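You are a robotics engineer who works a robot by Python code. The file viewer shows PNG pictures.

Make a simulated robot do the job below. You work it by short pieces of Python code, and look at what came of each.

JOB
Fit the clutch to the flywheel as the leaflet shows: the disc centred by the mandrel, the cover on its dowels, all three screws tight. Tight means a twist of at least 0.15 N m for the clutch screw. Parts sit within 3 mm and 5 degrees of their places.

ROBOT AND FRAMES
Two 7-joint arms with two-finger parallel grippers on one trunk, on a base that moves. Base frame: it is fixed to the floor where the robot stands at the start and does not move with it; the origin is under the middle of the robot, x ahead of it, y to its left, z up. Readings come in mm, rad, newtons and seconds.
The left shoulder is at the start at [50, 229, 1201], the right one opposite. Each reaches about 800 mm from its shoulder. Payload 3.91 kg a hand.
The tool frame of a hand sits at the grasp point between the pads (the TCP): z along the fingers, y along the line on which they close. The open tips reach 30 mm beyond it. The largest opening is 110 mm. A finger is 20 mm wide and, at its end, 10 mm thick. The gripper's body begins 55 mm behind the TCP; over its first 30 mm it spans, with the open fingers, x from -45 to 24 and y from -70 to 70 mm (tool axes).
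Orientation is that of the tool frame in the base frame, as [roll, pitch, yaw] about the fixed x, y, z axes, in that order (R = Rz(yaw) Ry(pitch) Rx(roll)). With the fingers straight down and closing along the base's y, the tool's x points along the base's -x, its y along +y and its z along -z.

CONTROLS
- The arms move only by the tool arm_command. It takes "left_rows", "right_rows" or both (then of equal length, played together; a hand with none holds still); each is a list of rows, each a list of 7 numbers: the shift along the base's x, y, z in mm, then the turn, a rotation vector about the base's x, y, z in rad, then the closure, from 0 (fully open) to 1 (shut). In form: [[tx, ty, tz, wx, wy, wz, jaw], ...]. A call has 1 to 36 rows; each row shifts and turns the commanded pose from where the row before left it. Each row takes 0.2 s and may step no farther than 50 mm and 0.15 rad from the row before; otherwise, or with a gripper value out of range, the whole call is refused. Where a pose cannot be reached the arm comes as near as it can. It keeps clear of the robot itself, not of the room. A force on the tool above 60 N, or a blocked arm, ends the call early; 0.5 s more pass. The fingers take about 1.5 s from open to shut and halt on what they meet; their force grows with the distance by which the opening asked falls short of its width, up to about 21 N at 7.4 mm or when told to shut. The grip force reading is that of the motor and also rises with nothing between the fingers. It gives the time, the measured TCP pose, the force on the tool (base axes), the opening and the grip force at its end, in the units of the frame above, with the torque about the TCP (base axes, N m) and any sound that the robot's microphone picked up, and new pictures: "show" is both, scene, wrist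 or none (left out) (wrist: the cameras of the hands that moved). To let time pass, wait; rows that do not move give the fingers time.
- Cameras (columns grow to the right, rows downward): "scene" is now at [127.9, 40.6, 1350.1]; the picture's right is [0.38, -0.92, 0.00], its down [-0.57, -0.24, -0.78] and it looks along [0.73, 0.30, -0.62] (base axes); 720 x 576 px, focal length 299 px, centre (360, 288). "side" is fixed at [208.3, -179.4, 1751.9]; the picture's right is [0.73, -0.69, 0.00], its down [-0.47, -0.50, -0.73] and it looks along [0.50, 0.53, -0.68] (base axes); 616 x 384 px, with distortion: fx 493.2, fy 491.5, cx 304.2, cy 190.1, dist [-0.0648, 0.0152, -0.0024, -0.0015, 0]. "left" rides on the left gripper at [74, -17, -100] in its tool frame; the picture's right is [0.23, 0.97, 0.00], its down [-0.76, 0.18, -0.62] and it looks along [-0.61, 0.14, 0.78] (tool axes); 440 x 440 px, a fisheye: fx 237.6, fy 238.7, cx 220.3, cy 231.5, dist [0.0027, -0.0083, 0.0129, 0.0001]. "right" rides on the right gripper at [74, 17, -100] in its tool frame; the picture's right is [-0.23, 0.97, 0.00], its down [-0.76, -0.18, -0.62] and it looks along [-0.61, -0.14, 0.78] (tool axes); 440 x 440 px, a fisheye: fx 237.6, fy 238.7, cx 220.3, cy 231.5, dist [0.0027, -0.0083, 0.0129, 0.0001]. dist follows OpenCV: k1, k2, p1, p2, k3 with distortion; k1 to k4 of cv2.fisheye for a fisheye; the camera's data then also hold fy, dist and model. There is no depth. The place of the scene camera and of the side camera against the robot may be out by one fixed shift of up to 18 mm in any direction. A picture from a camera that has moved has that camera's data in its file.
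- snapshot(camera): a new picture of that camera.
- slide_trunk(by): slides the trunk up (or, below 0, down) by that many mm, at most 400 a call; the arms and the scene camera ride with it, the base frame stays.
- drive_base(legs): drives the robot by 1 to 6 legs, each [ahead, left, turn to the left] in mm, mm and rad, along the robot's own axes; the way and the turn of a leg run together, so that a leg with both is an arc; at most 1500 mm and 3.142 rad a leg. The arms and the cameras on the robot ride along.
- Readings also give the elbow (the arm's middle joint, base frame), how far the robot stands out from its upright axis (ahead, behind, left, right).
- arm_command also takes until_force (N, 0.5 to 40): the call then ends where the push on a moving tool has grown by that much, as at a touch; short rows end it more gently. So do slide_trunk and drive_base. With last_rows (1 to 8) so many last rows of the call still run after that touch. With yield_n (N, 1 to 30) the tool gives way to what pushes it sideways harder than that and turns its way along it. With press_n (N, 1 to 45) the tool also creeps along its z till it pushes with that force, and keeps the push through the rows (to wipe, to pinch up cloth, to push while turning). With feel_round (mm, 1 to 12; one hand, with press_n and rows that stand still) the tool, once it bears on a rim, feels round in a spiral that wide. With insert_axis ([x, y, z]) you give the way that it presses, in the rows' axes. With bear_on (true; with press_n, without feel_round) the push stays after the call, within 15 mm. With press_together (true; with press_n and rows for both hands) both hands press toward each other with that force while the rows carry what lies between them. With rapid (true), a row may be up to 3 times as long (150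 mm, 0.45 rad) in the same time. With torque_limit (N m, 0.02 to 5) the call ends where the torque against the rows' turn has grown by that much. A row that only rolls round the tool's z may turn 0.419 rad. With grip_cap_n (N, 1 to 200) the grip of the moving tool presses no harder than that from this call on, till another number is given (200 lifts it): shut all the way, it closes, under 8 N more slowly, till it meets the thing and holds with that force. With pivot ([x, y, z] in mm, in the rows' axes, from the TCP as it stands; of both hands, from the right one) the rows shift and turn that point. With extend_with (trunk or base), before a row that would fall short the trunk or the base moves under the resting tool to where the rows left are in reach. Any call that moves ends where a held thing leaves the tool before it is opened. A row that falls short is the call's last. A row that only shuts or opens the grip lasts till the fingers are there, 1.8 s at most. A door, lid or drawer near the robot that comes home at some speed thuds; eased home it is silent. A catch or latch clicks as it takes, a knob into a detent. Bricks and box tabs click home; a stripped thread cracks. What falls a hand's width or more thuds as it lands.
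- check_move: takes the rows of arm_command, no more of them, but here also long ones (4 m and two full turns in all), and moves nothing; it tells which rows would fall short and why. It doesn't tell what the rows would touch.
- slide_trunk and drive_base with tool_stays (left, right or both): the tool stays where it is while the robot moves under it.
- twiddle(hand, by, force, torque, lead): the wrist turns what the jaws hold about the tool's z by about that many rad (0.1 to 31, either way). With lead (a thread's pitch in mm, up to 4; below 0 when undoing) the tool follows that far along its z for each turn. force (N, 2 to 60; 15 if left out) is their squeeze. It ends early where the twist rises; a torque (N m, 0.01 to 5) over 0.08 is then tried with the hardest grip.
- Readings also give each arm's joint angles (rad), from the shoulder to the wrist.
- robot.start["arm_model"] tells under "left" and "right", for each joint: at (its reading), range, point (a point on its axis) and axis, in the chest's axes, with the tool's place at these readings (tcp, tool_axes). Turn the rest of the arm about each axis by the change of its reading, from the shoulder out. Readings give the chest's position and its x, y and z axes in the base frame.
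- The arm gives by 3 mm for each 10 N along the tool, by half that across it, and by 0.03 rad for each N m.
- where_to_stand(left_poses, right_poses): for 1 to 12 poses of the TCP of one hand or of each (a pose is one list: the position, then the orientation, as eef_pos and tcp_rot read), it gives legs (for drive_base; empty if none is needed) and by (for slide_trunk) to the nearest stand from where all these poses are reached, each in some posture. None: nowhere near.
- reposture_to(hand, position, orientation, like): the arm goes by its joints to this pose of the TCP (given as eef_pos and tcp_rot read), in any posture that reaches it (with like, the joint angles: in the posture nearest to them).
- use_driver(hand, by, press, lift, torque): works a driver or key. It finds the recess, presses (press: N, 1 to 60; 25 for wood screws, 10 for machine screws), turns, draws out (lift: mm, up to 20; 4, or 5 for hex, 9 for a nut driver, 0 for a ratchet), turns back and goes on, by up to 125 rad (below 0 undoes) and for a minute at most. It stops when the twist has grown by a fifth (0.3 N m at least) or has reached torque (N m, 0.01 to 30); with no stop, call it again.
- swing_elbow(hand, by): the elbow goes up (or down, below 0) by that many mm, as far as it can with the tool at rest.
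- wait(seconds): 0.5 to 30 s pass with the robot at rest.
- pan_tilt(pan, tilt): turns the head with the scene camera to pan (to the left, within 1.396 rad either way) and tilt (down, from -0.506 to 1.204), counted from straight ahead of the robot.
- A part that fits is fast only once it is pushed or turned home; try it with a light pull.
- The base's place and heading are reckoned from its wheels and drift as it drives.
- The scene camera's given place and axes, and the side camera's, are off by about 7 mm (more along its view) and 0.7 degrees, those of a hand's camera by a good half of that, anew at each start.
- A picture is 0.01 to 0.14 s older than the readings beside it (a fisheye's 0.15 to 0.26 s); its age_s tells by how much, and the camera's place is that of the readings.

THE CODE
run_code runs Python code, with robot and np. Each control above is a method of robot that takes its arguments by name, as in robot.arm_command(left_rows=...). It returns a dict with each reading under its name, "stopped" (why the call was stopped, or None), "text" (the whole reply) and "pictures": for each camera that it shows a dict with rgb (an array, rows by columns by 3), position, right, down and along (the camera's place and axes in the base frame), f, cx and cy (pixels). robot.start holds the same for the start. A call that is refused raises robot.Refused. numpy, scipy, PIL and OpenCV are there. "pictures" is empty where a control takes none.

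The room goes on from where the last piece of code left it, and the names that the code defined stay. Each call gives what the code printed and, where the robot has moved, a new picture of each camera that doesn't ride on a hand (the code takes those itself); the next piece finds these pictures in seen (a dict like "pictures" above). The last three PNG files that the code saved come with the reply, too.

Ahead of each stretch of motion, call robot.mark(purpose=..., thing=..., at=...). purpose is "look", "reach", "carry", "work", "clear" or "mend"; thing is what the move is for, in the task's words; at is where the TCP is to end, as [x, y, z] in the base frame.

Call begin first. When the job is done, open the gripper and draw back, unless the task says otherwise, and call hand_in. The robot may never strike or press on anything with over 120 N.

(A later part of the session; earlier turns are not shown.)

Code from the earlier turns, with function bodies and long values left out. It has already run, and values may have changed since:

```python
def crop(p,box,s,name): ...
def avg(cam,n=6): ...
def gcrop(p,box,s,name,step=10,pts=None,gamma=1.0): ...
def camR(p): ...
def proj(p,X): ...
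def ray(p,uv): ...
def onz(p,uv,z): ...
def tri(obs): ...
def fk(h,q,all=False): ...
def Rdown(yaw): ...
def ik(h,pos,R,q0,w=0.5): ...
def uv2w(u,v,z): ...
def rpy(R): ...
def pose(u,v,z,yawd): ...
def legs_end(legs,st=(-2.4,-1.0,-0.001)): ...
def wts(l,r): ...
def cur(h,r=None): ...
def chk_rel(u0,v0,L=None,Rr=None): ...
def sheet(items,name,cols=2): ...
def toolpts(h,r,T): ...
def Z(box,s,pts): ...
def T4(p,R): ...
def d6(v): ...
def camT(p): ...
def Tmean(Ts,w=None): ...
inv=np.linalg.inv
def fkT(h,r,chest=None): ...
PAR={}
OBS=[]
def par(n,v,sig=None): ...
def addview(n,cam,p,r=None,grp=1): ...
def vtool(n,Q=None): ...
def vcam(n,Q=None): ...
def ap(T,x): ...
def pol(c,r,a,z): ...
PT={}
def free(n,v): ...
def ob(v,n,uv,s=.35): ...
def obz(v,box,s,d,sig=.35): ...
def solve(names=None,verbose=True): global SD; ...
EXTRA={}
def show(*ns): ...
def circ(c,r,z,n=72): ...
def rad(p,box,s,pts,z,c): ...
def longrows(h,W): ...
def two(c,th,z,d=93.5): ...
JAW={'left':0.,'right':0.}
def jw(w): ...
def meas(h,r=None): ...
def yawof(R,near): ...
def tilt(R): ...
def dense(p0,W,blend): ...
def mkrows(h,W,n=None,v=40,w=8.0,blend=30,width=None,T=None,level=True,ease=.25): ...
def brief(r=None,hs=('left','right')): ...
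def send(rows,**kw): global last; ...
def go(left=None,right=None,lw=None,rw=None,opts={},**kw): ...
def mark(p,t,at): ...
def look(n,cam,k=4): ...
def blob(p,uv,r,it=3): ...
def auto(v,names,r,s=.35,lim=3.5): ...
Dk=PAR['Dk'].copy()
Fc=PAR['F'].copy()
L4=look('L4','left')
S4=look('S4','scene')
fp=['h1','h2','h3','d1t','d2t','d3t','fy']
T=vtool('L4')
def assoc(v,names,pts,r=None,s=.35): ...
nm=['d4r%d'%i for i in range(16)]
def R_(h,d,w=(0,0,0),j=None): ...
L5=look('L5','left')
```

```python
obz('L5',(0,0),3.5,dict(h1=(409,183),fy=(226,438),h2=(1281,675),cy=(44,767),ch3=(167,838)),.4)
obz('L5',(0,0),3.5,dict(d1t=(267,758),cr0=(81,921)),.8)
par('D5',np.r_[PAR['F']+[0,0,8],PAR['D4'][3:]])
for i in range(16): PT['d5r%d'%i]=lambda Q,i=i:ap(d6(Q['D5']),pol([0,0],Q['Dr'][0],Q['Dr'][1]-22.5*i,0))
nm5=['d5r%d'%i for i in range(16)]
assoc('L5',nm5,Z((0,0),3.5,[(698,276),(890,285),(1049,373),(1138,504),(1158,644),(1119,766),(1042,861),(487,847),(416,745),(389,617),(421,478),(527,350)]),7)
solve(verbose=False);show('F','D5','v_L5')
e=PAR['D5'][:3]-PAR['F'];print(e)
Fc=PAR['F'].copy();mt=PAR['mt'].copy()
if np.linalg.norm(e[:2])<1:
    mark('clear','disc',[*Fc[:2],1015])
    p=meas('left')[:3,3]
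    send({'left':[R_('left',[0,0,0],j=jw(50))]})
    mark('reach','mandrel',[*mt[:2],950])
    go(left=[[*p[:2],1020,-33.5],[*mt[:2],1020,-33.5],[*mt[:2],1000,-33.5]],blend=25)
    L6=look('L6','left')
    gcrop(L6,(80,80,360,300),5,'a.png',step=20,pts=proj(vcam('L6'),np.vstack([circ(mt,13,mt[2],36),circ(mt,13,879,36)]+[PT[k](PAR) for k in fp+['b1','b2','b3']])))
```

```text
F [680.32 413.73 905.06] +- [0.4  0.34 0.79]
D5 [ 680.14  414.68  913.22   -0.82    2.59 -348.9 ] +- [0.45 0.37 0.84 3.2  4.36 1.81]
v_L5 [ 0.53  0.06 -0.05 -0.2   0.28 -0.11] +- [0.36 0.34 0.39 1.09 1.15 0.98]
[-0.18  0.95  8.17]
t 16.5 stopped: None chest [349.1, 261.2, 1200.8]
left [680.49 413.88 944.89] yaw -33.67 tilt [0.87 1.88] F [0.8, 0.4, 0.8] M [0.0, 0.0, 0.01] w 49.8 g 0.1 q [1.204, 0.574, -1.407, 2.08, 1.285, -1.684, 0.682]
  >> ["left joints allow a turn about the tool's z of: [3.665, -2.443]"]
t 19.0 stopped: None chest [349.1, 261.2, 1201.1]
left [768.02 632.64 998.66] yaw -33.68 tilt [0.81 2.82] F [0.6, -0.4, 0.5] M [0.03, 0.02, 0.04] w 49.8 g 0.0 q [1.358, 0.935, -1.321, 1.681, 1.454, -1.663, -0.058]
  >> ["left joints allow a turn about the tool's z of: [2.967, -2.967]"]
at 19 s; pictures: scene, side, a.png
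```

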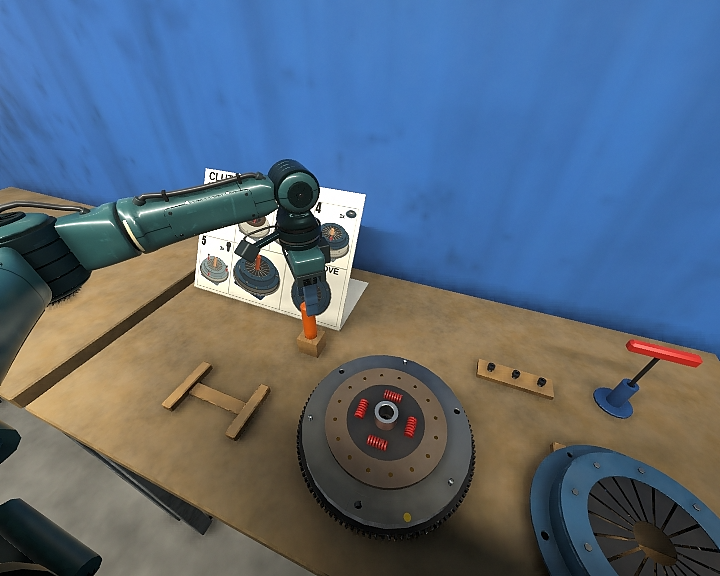

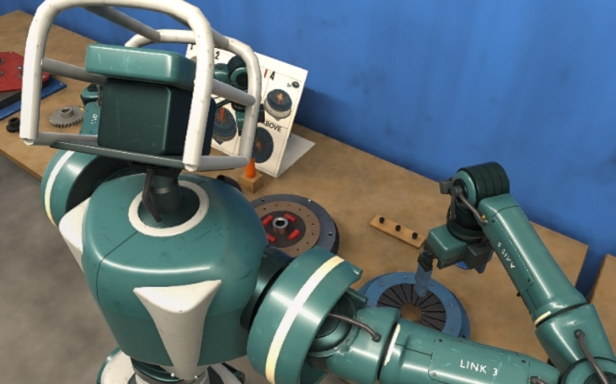

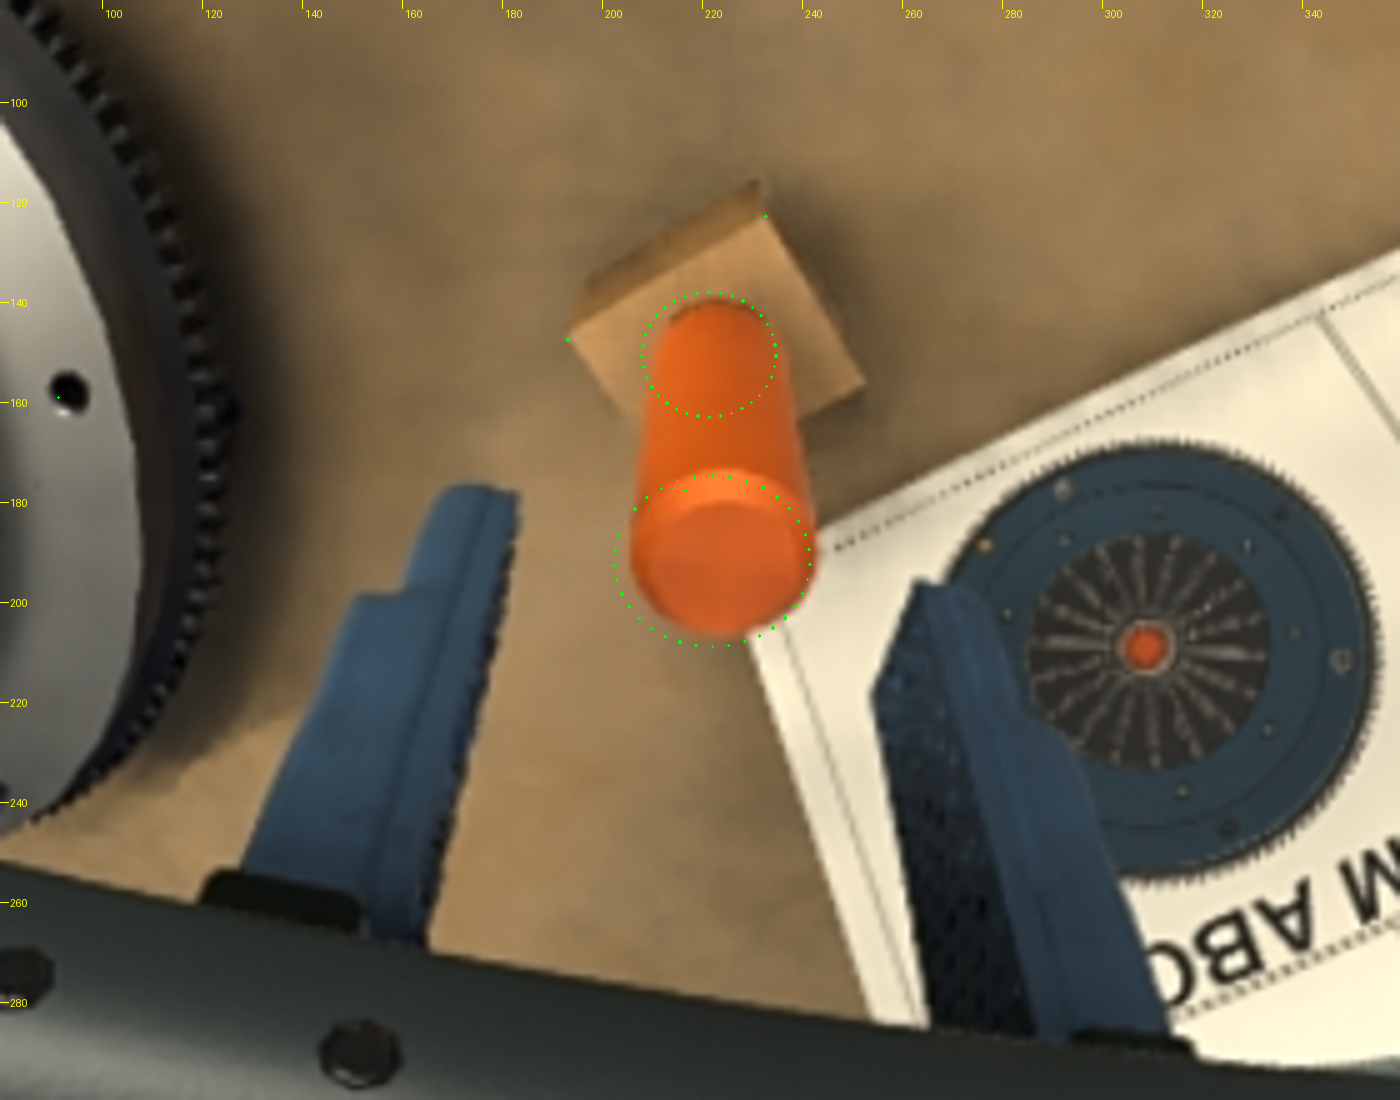

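```python
obz('L6',(80,80),5,dict(h2=(69,394),mt=(724,566)),.5)
obz('L6',(80,80),5,dict(b1=(767,214),b2=(568,337)),.7)
S6=look('S6','scene')
auto('S6',['fy','h1'],6);auto('S6',['h2','h3'],4.5)
par('D6',PAR['D5'].copy())
for i in range(16): PT['d6r%d'%i]=lambda Q,i=i:ap(d6(Q['D6']),pol([0,0],Q['Dr'][0],Q['Dr'][1]-22.5*i,0))
nm6=['d6r%d'%i for i in range(16)]
EXTRA['d6']=lambda Q:np.r_[Q['D6'][3:5]/.3,(Q['D6'][2]-Q['F'][2]-8.2)/.3]
auto('S6',nm6,3.2)
solve();show('F','D6','mt','v_L6','v_S6','m_left')
mt=PAR['mt'].copy()
gcrop(L6,(160,100,290,230),8,'a.png',step=20,pts=proj(vcam('L6'),np.vstack([circ(mt,10.5,mt[2],36),circ(mt,12.5,mt[2]-2,36),circ(mt,12.5,879,36)])))
gcrop(S6,(285,340,485,550),6,'b.png',pts=proj(vcam('S6'),[PT[k](PAR) for k in fp+nm6]))
```

```text
S0 rms 0.15 []
D0 rms 0.17 []
R0 rms 0.15 []
L0 rms 0.13 []
S1 rms 0.25 []
R1 rms 0.20 []
L1 rms 0.28 []
L2 rms 0.13 []
R2 rms 0.20 []
L4 rms 0.26 [('d4r10', [0.3, -1.0])]
S4 rms 0.13 []
L5 rms 0.16 []
L6 rms 0.36 []
S6 rms 0.12 []
F [680.4  413.89 904.87] +- [0.39 0.33 0.79]
D6 [ 680.39  414.95  913.12    0.01    0.   -349.04] +- [0.5  0.42 0.84 0.3  0.3  2.51]
mt [767.84 634.22 962.59] +- [0.66 0.51 1.01]
v_L6 [-0.16 -0.91 -0.38  0.42 -0.21 -0.13] +- [0.43 0.5  0.56 1.21 1.19 1.18]
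v_S6 [-0.11 -0.05  0.33  0.13  0.06  0.17] +- [0.49 0.5  0.51 0.97 1.   1.08]
m_left [-0.89 -1.26 -4.02 -4.44  3.5  -2.63] +- [0.33 0.44 0.74 1.76 1.53 1.18]
at 19 s; pictures: a.png, b.png
```

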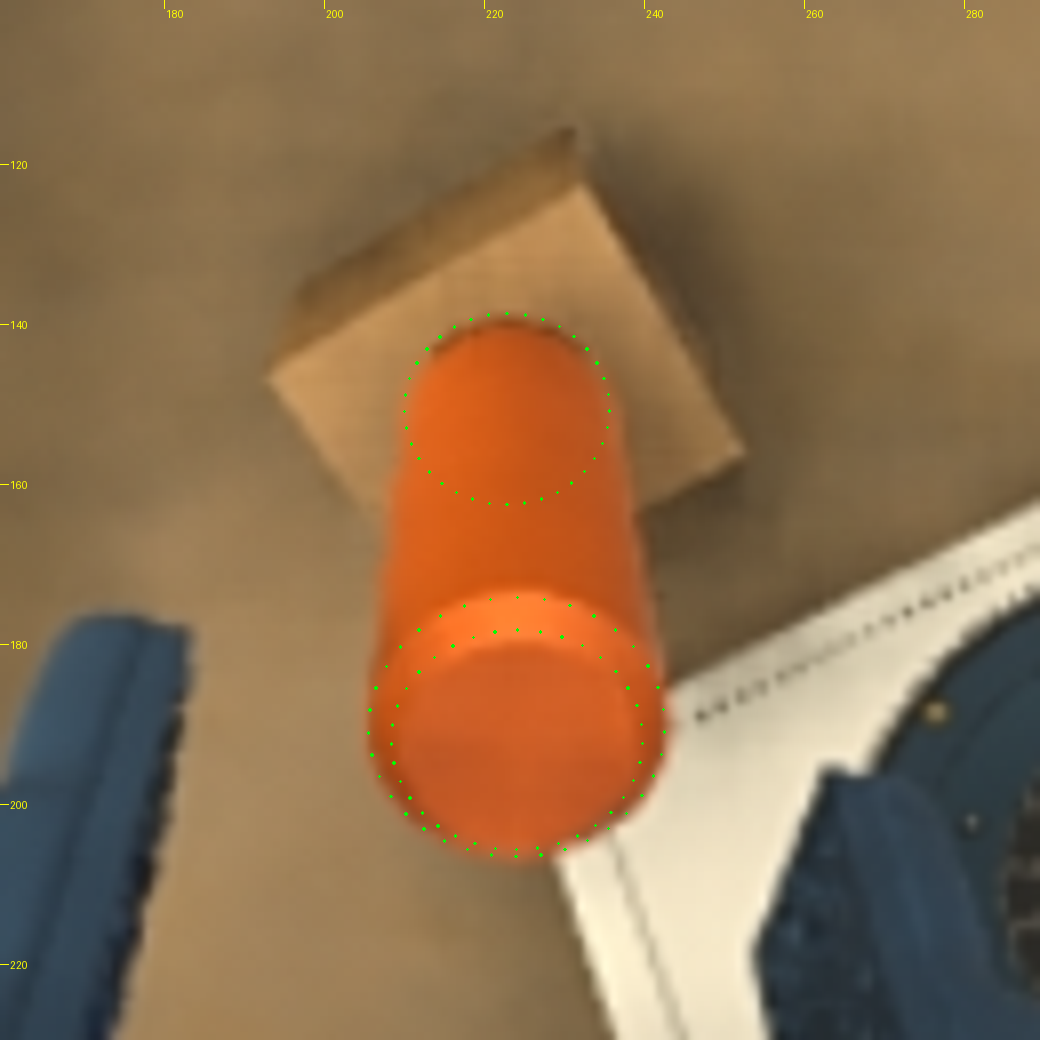

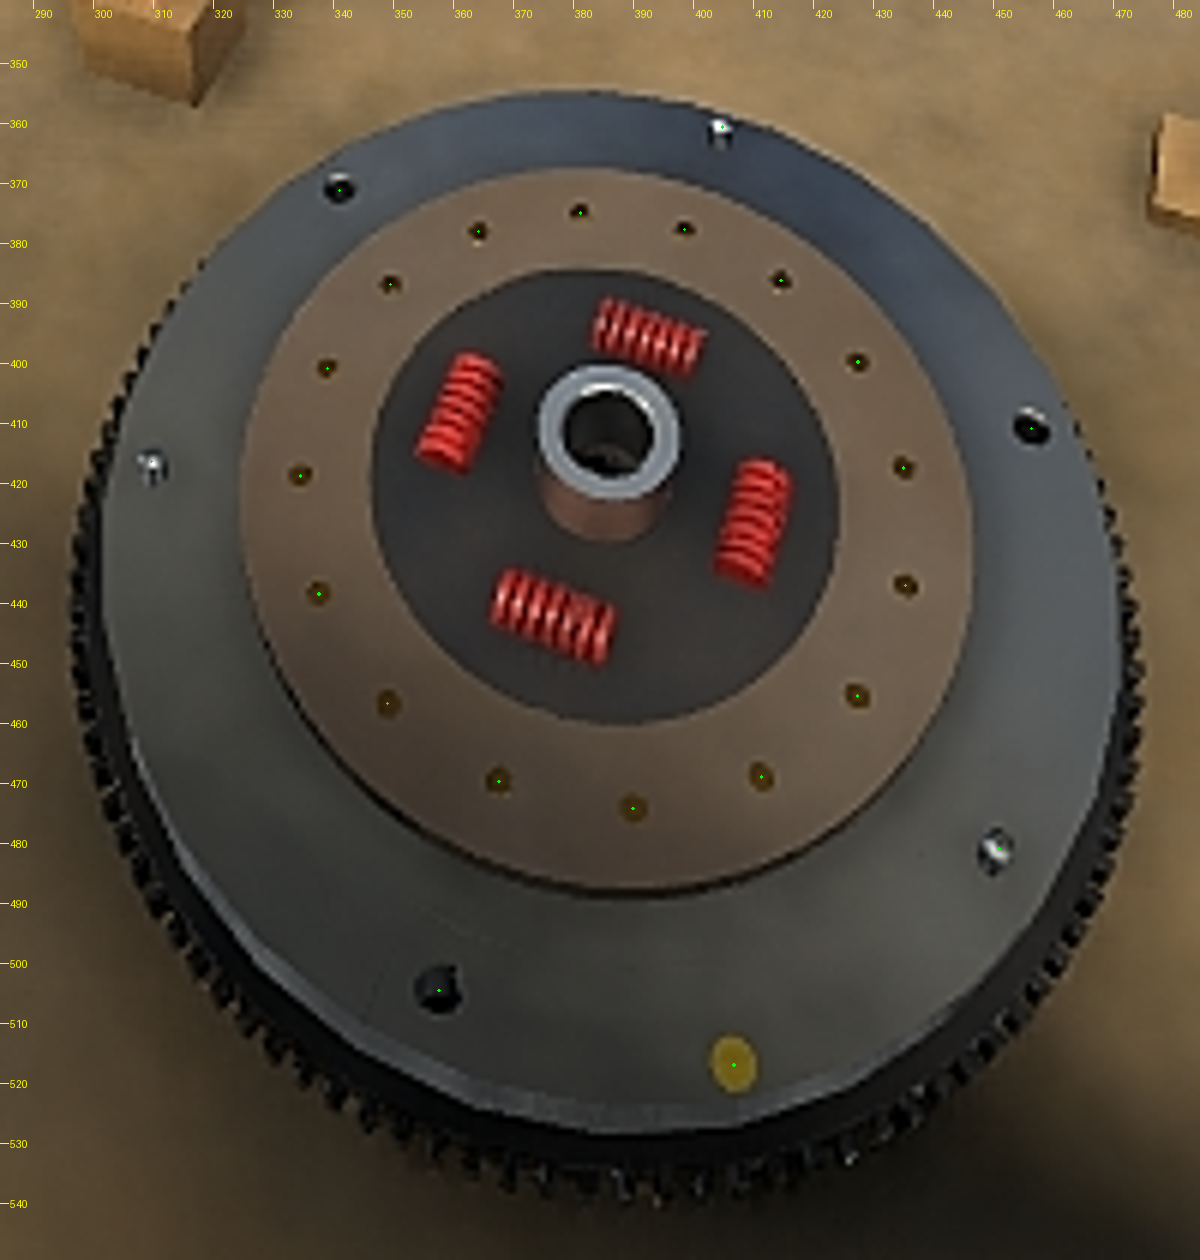

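```python
rows=mkrows('left',[[*mt[:2],948,-33.6]],v=16,T=vtool('L6'))
send({'left':rows+[[0,0,0,0,0,0,1.]]})
L7=look('L7','left')
gcrop(L7,(130,110,320,290),6,'a.png',step=20,pts=proj(vcam('L7'),np.vstack([circ(mt,12.5,mt[2]-2,36),circ(mt,12.5,879,36)])))
```

```text
t 21.0 stopped: None chest [349.1, 261.2, 1201.1]
left [767.48 637.06 948.31] yaw -33.13 tilt [2.29 0.79] F [-0.6, 0.7, -0.4] M [-0.01, -0.01, 0.02] w 25.1 g 21.0 q [1.264, 0.934, -1.349, 1.656, 1.388, -1.562, -0.068]
  >> ["left joints allow a turn about the tool's z of: [2.793, -3.142]"]
at 21 s; pictures: scene, side, a.png
```

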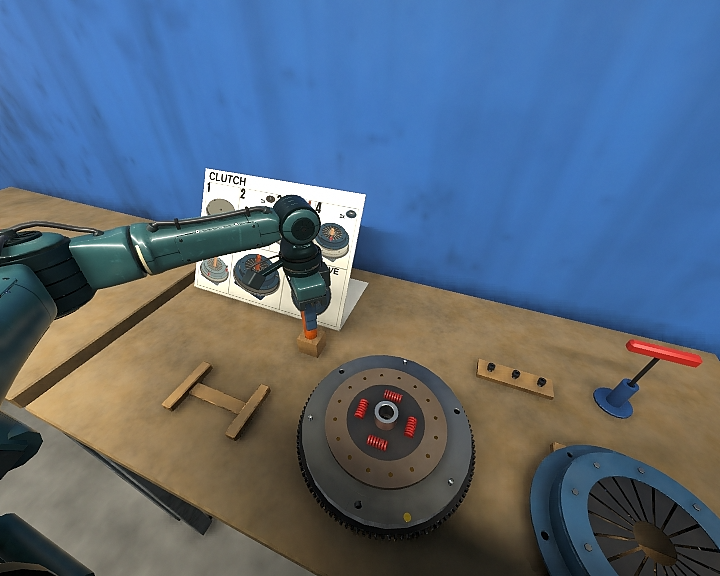

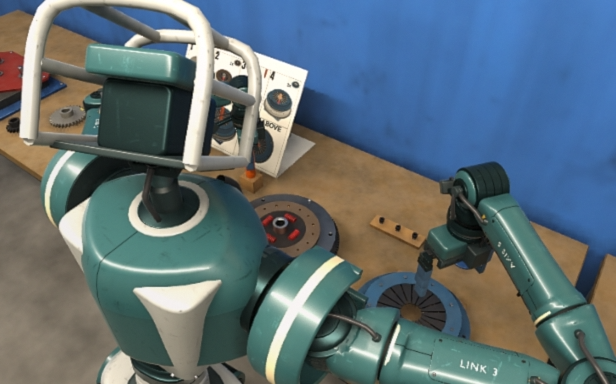

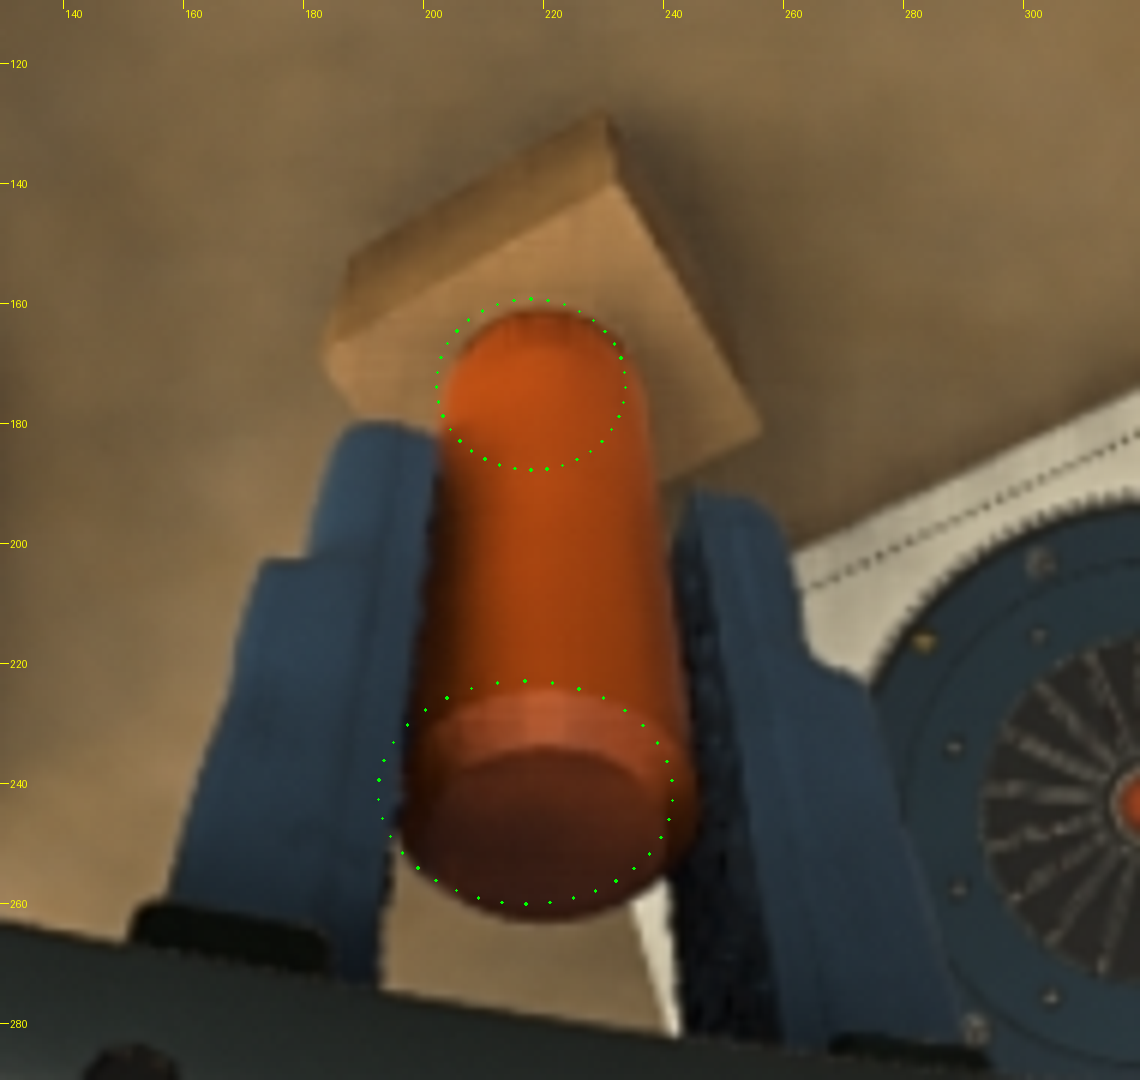

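```python
Fc=PAR['F'].copy()
T=vtool('L7');p=T[:3,3];print(p)
mark('carry','mandrel',[*Fc[:2],1000])
go(left=[[*p[:2],1065,-33.5],[*Fc[:2],1065,-33.5],[*Fc[:2],1044,-33.5]],blend=30,v=30,T=T,level=False)
L8=look('L8','left');S8=look('S8','scene')
gcrop(L8,(60,0,380,260),5,'a.png',step=20,pts=proj(vcam('L8'),[PT[k](PAR) for k in fp+nm6]))
gcrop(S8,(285,290,485,550),5,'b.png',pts=proj(vcam('S8'),[PT[k](PAR) for k in fp]))
D8=avg('side');gcrop(D8,(230,150,350,260),8,'c.png')
```

```text
[767.88 636.14 948.67]
t 24.9 stopped: None chest [347.8, 261.0, 1197.5]
left [ 679.43  414.61 1042.8 ] yaw -33.67 tilt [ 1.94 -0.04] F [0.4, 0.4, -0.6] M [-0.01, -0.02, 0.0] w 25.1 g 21.0 q [1.517, 0.578, -1.388, 2.1, 1.609, -1.728, 0.738]
  >> ["left joints allow a turn about the tool's z of: [3.665, -2.269]"]
at 25 s; pictures: scene, side, a.png, b.png, c.png
```

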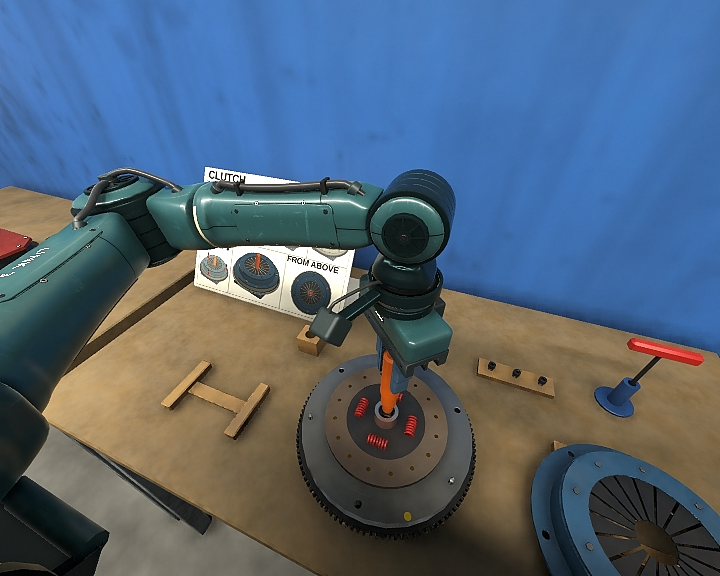

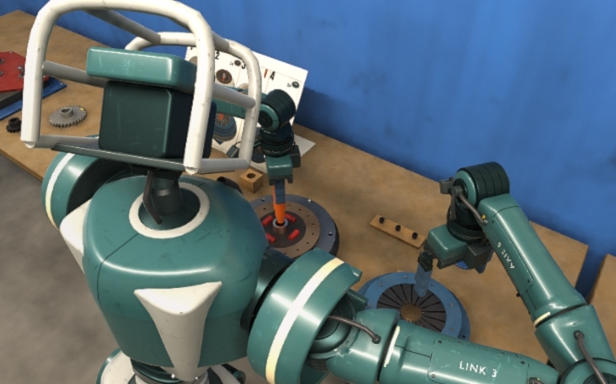

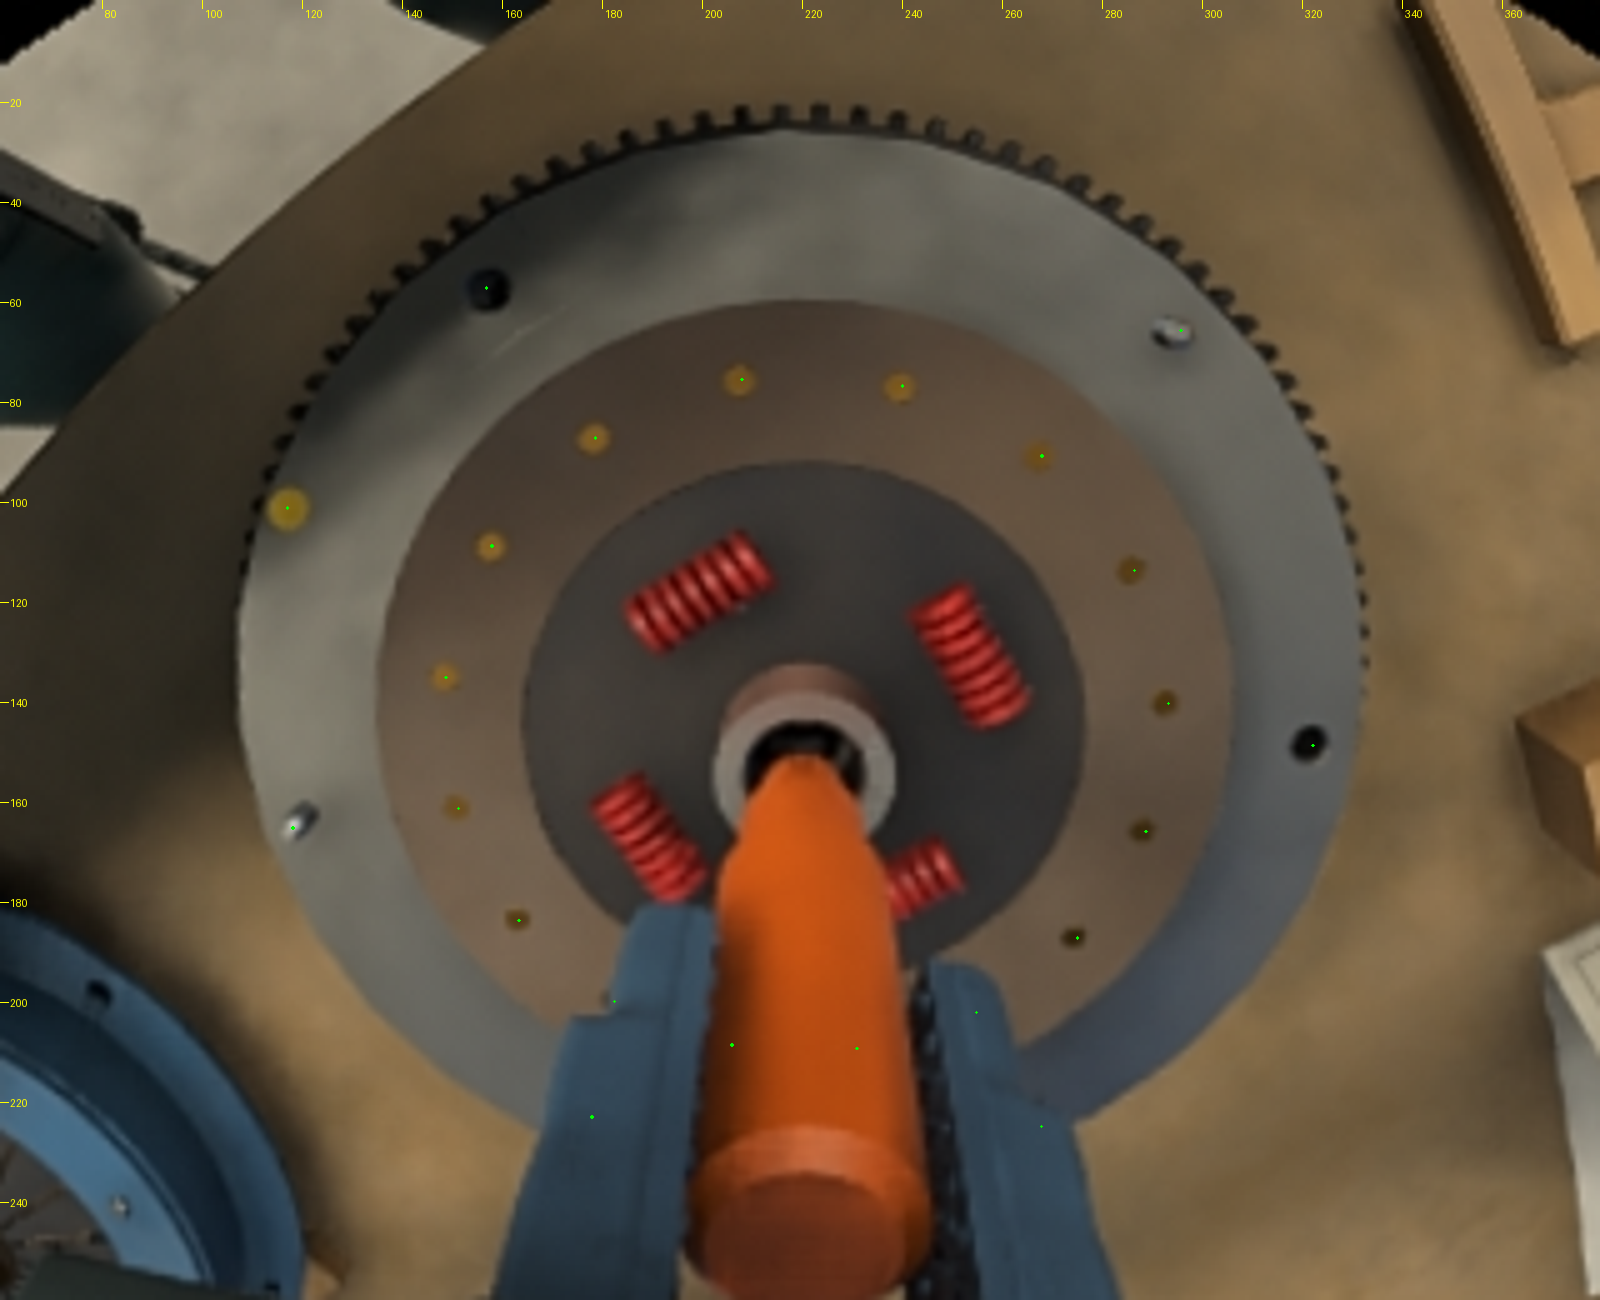

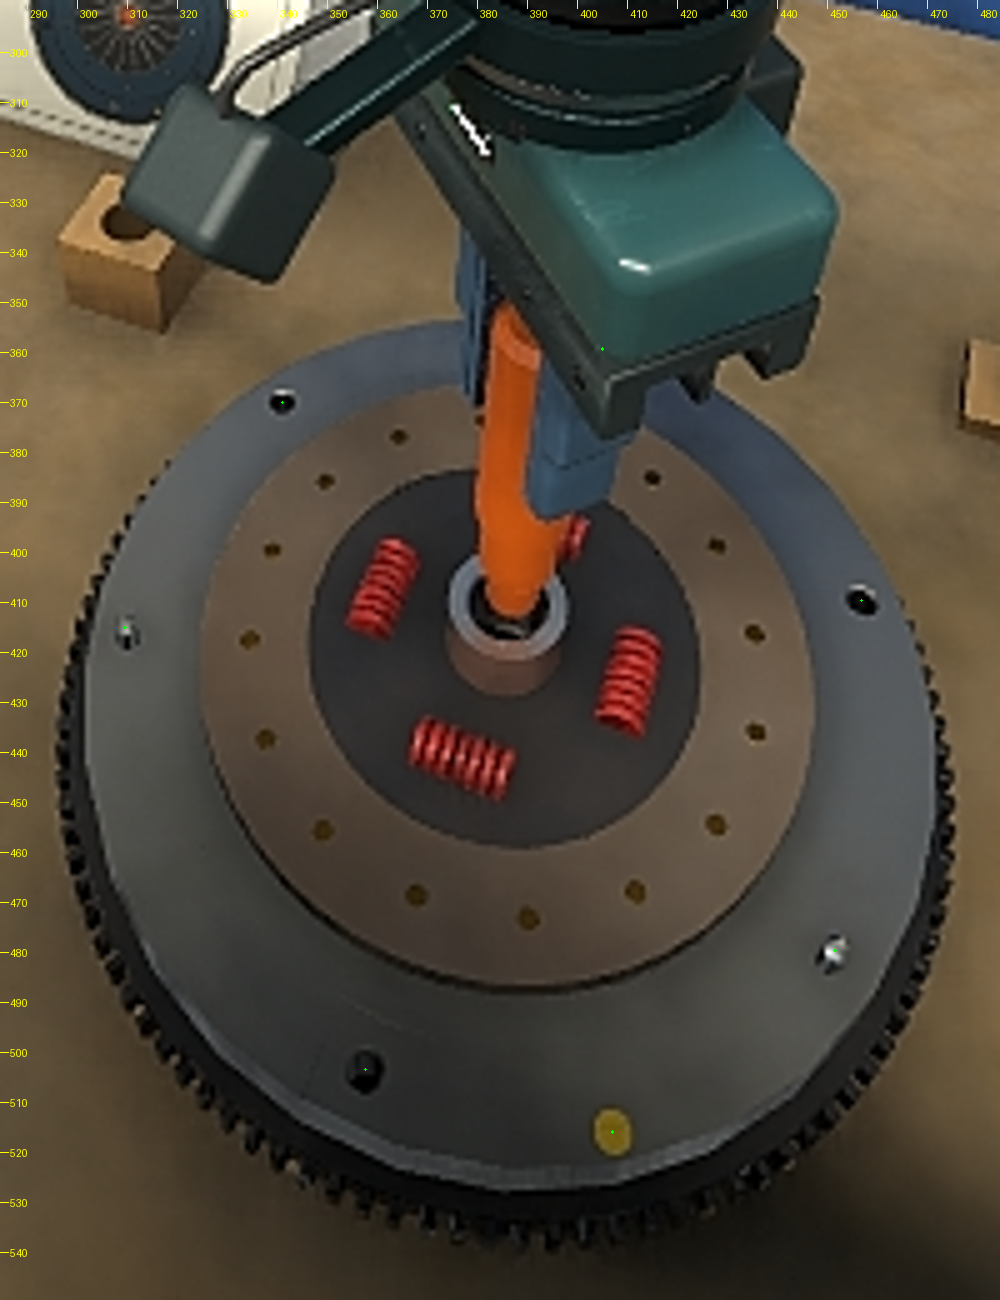

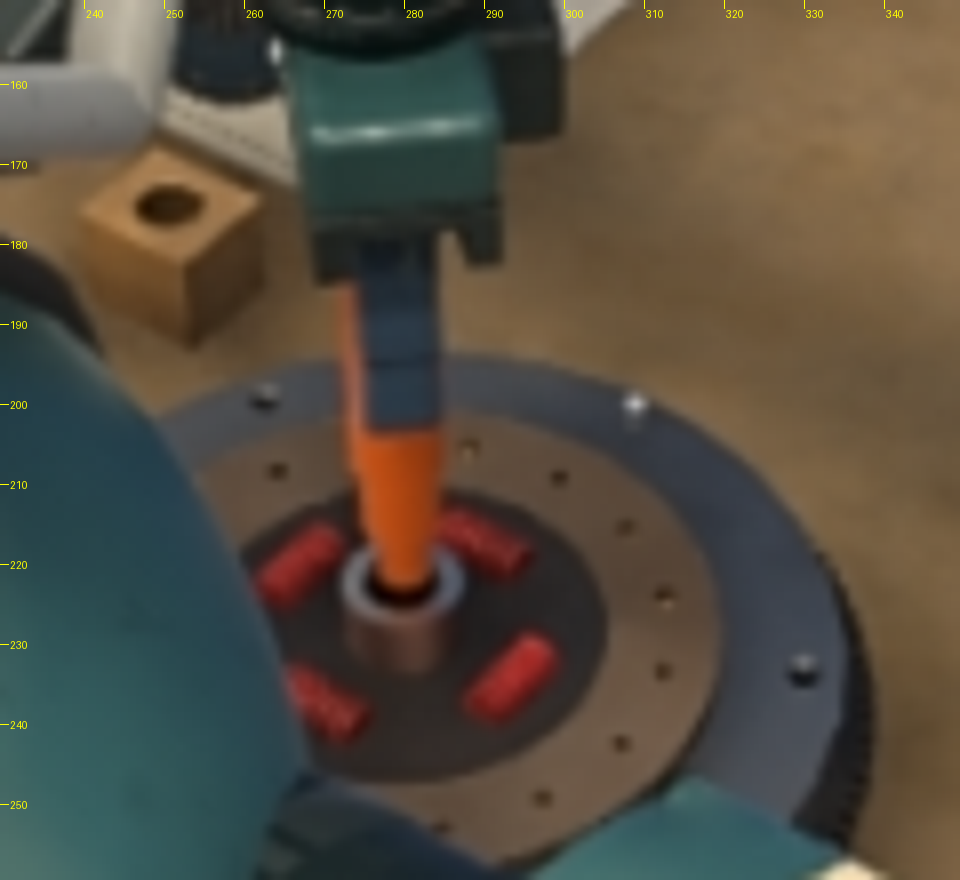

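```python
mark('work','mandrel',[*Fc[:2],997])
send({'left':[R_('left',[.2,-.4,-4])]*2+[R_('left',[0,0,-5])]*4+[R_('left',[0,0,-3])]*9},until_force=14)
L9=look('L9','left');S9=look('S9','scene')
gcrop(L9,(60,0,380,260),4,'a.png',step=20,pts=proj(vcam('L9'),[PT[k](PAR) for k in fp+nm6]))
D8=avg('side');gcrop(D8,(230,150,350,260),8,'c.png')
```

```text
t 28.7 stopped: stopped in row 15 (left hand): the force on the tool changed by as much as was asked; the commanded pose now lies on the row's line, as far along as the tool got chest [347.4, 261.2, 1197.4]
left [680.41 414.5  994.15] yaw -33.58 tilt [6.75 4.37] F [-1.3, 1.4, 0.8] M [0.15, 0.08, 0.02] w 25.1 g 21.2 q [1.424, 0.579, -1.461, 2.1, 1.482, -1.665, 0.73]
  >> ["left joints allow a turn about the tool's z of: [3.665, -2.269]", "stopped in row 15 (left hand): the force on the tool changed by as much as was asked; the commanded pose now lies on the row's line, as far along as the tool got"]
at 29 s; pictures: scene, side, a.png, c.png
```

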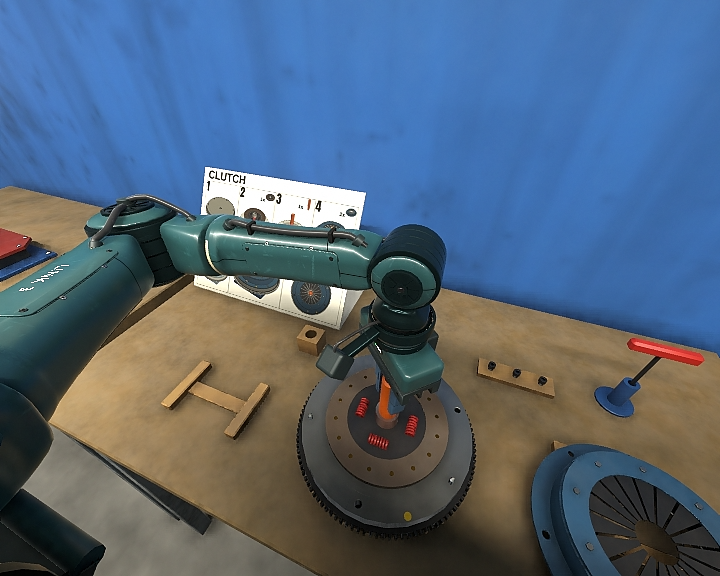

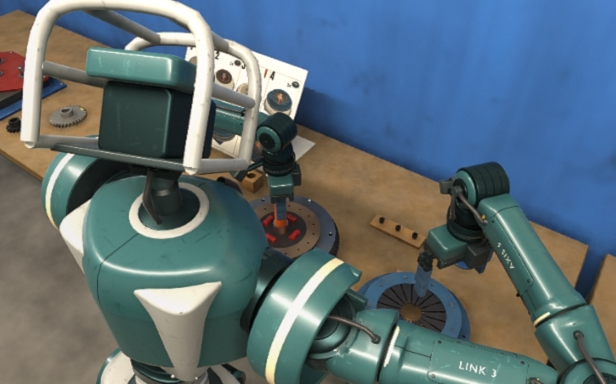

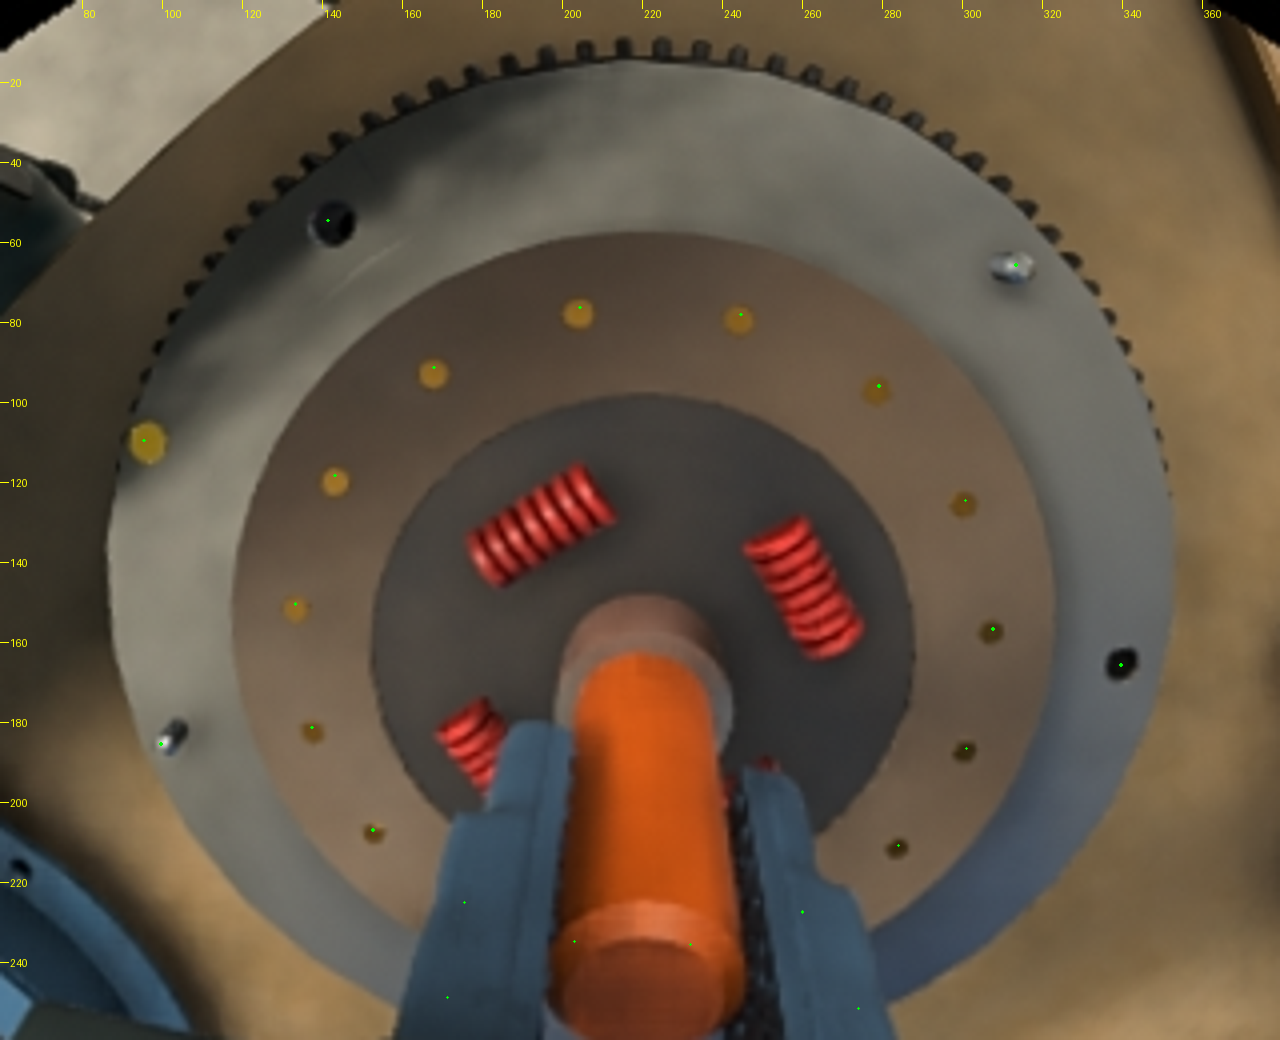

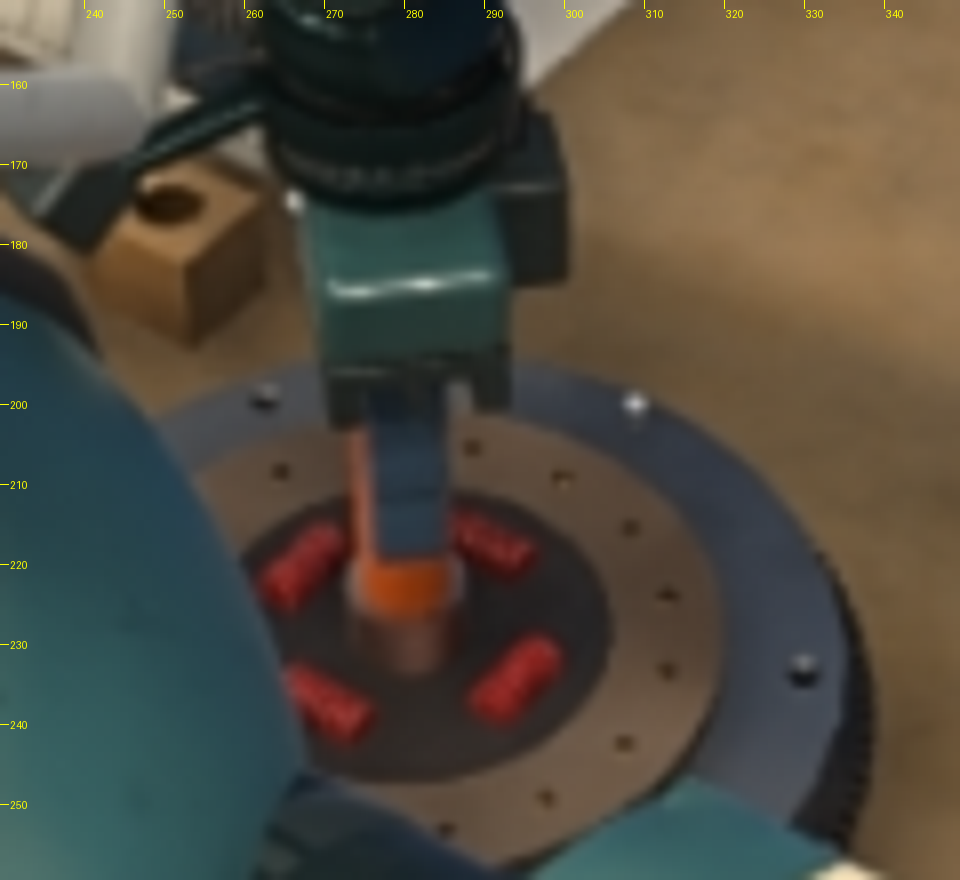

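```python
auto('L8',['fy','h1','h2'],6.5);obz('L9',(60,0),4,dict(h1=(332,223),fy=(148,443),h2=(1122,664)),.4);obz('L9',(60,0),4,dict(d1t=(165,744)),.7)
OBS[:]=[o for o in OBS if not(o[0]=='L8')]
obz('L8',(60,0),5,dict(h1=(488,290),fy=(288,510),h2=(1309,745),ch3=(97,999),cr1=(119,1207)),.4)
solve(['v_L8','v_L9'],False)
gcrop(L9,(170,130,280,230),10,'a.png',pts=proj(vcam('L9'),np.vstack([circ(Fc,12.5,932,36),circ(Fc,17.5,932,36)])))
T=vtool('L8');print(T[:3,3],vtool('L9')[:3,3])
ax=[0.3,0]
gcrop(L8,(170,120,280,220),10,'b.png',pts=proj(vcam('L8'),ap(T,np.vstack([circ(ax,12.5,62,36),circ(ax,10,88,36),circ(ax,5,106,36)]))))
```

```text
[ 680.13  414.42 1043.37] [680.62 413.7  995.39]
at 29 s; pictures: a.png, b.png
```

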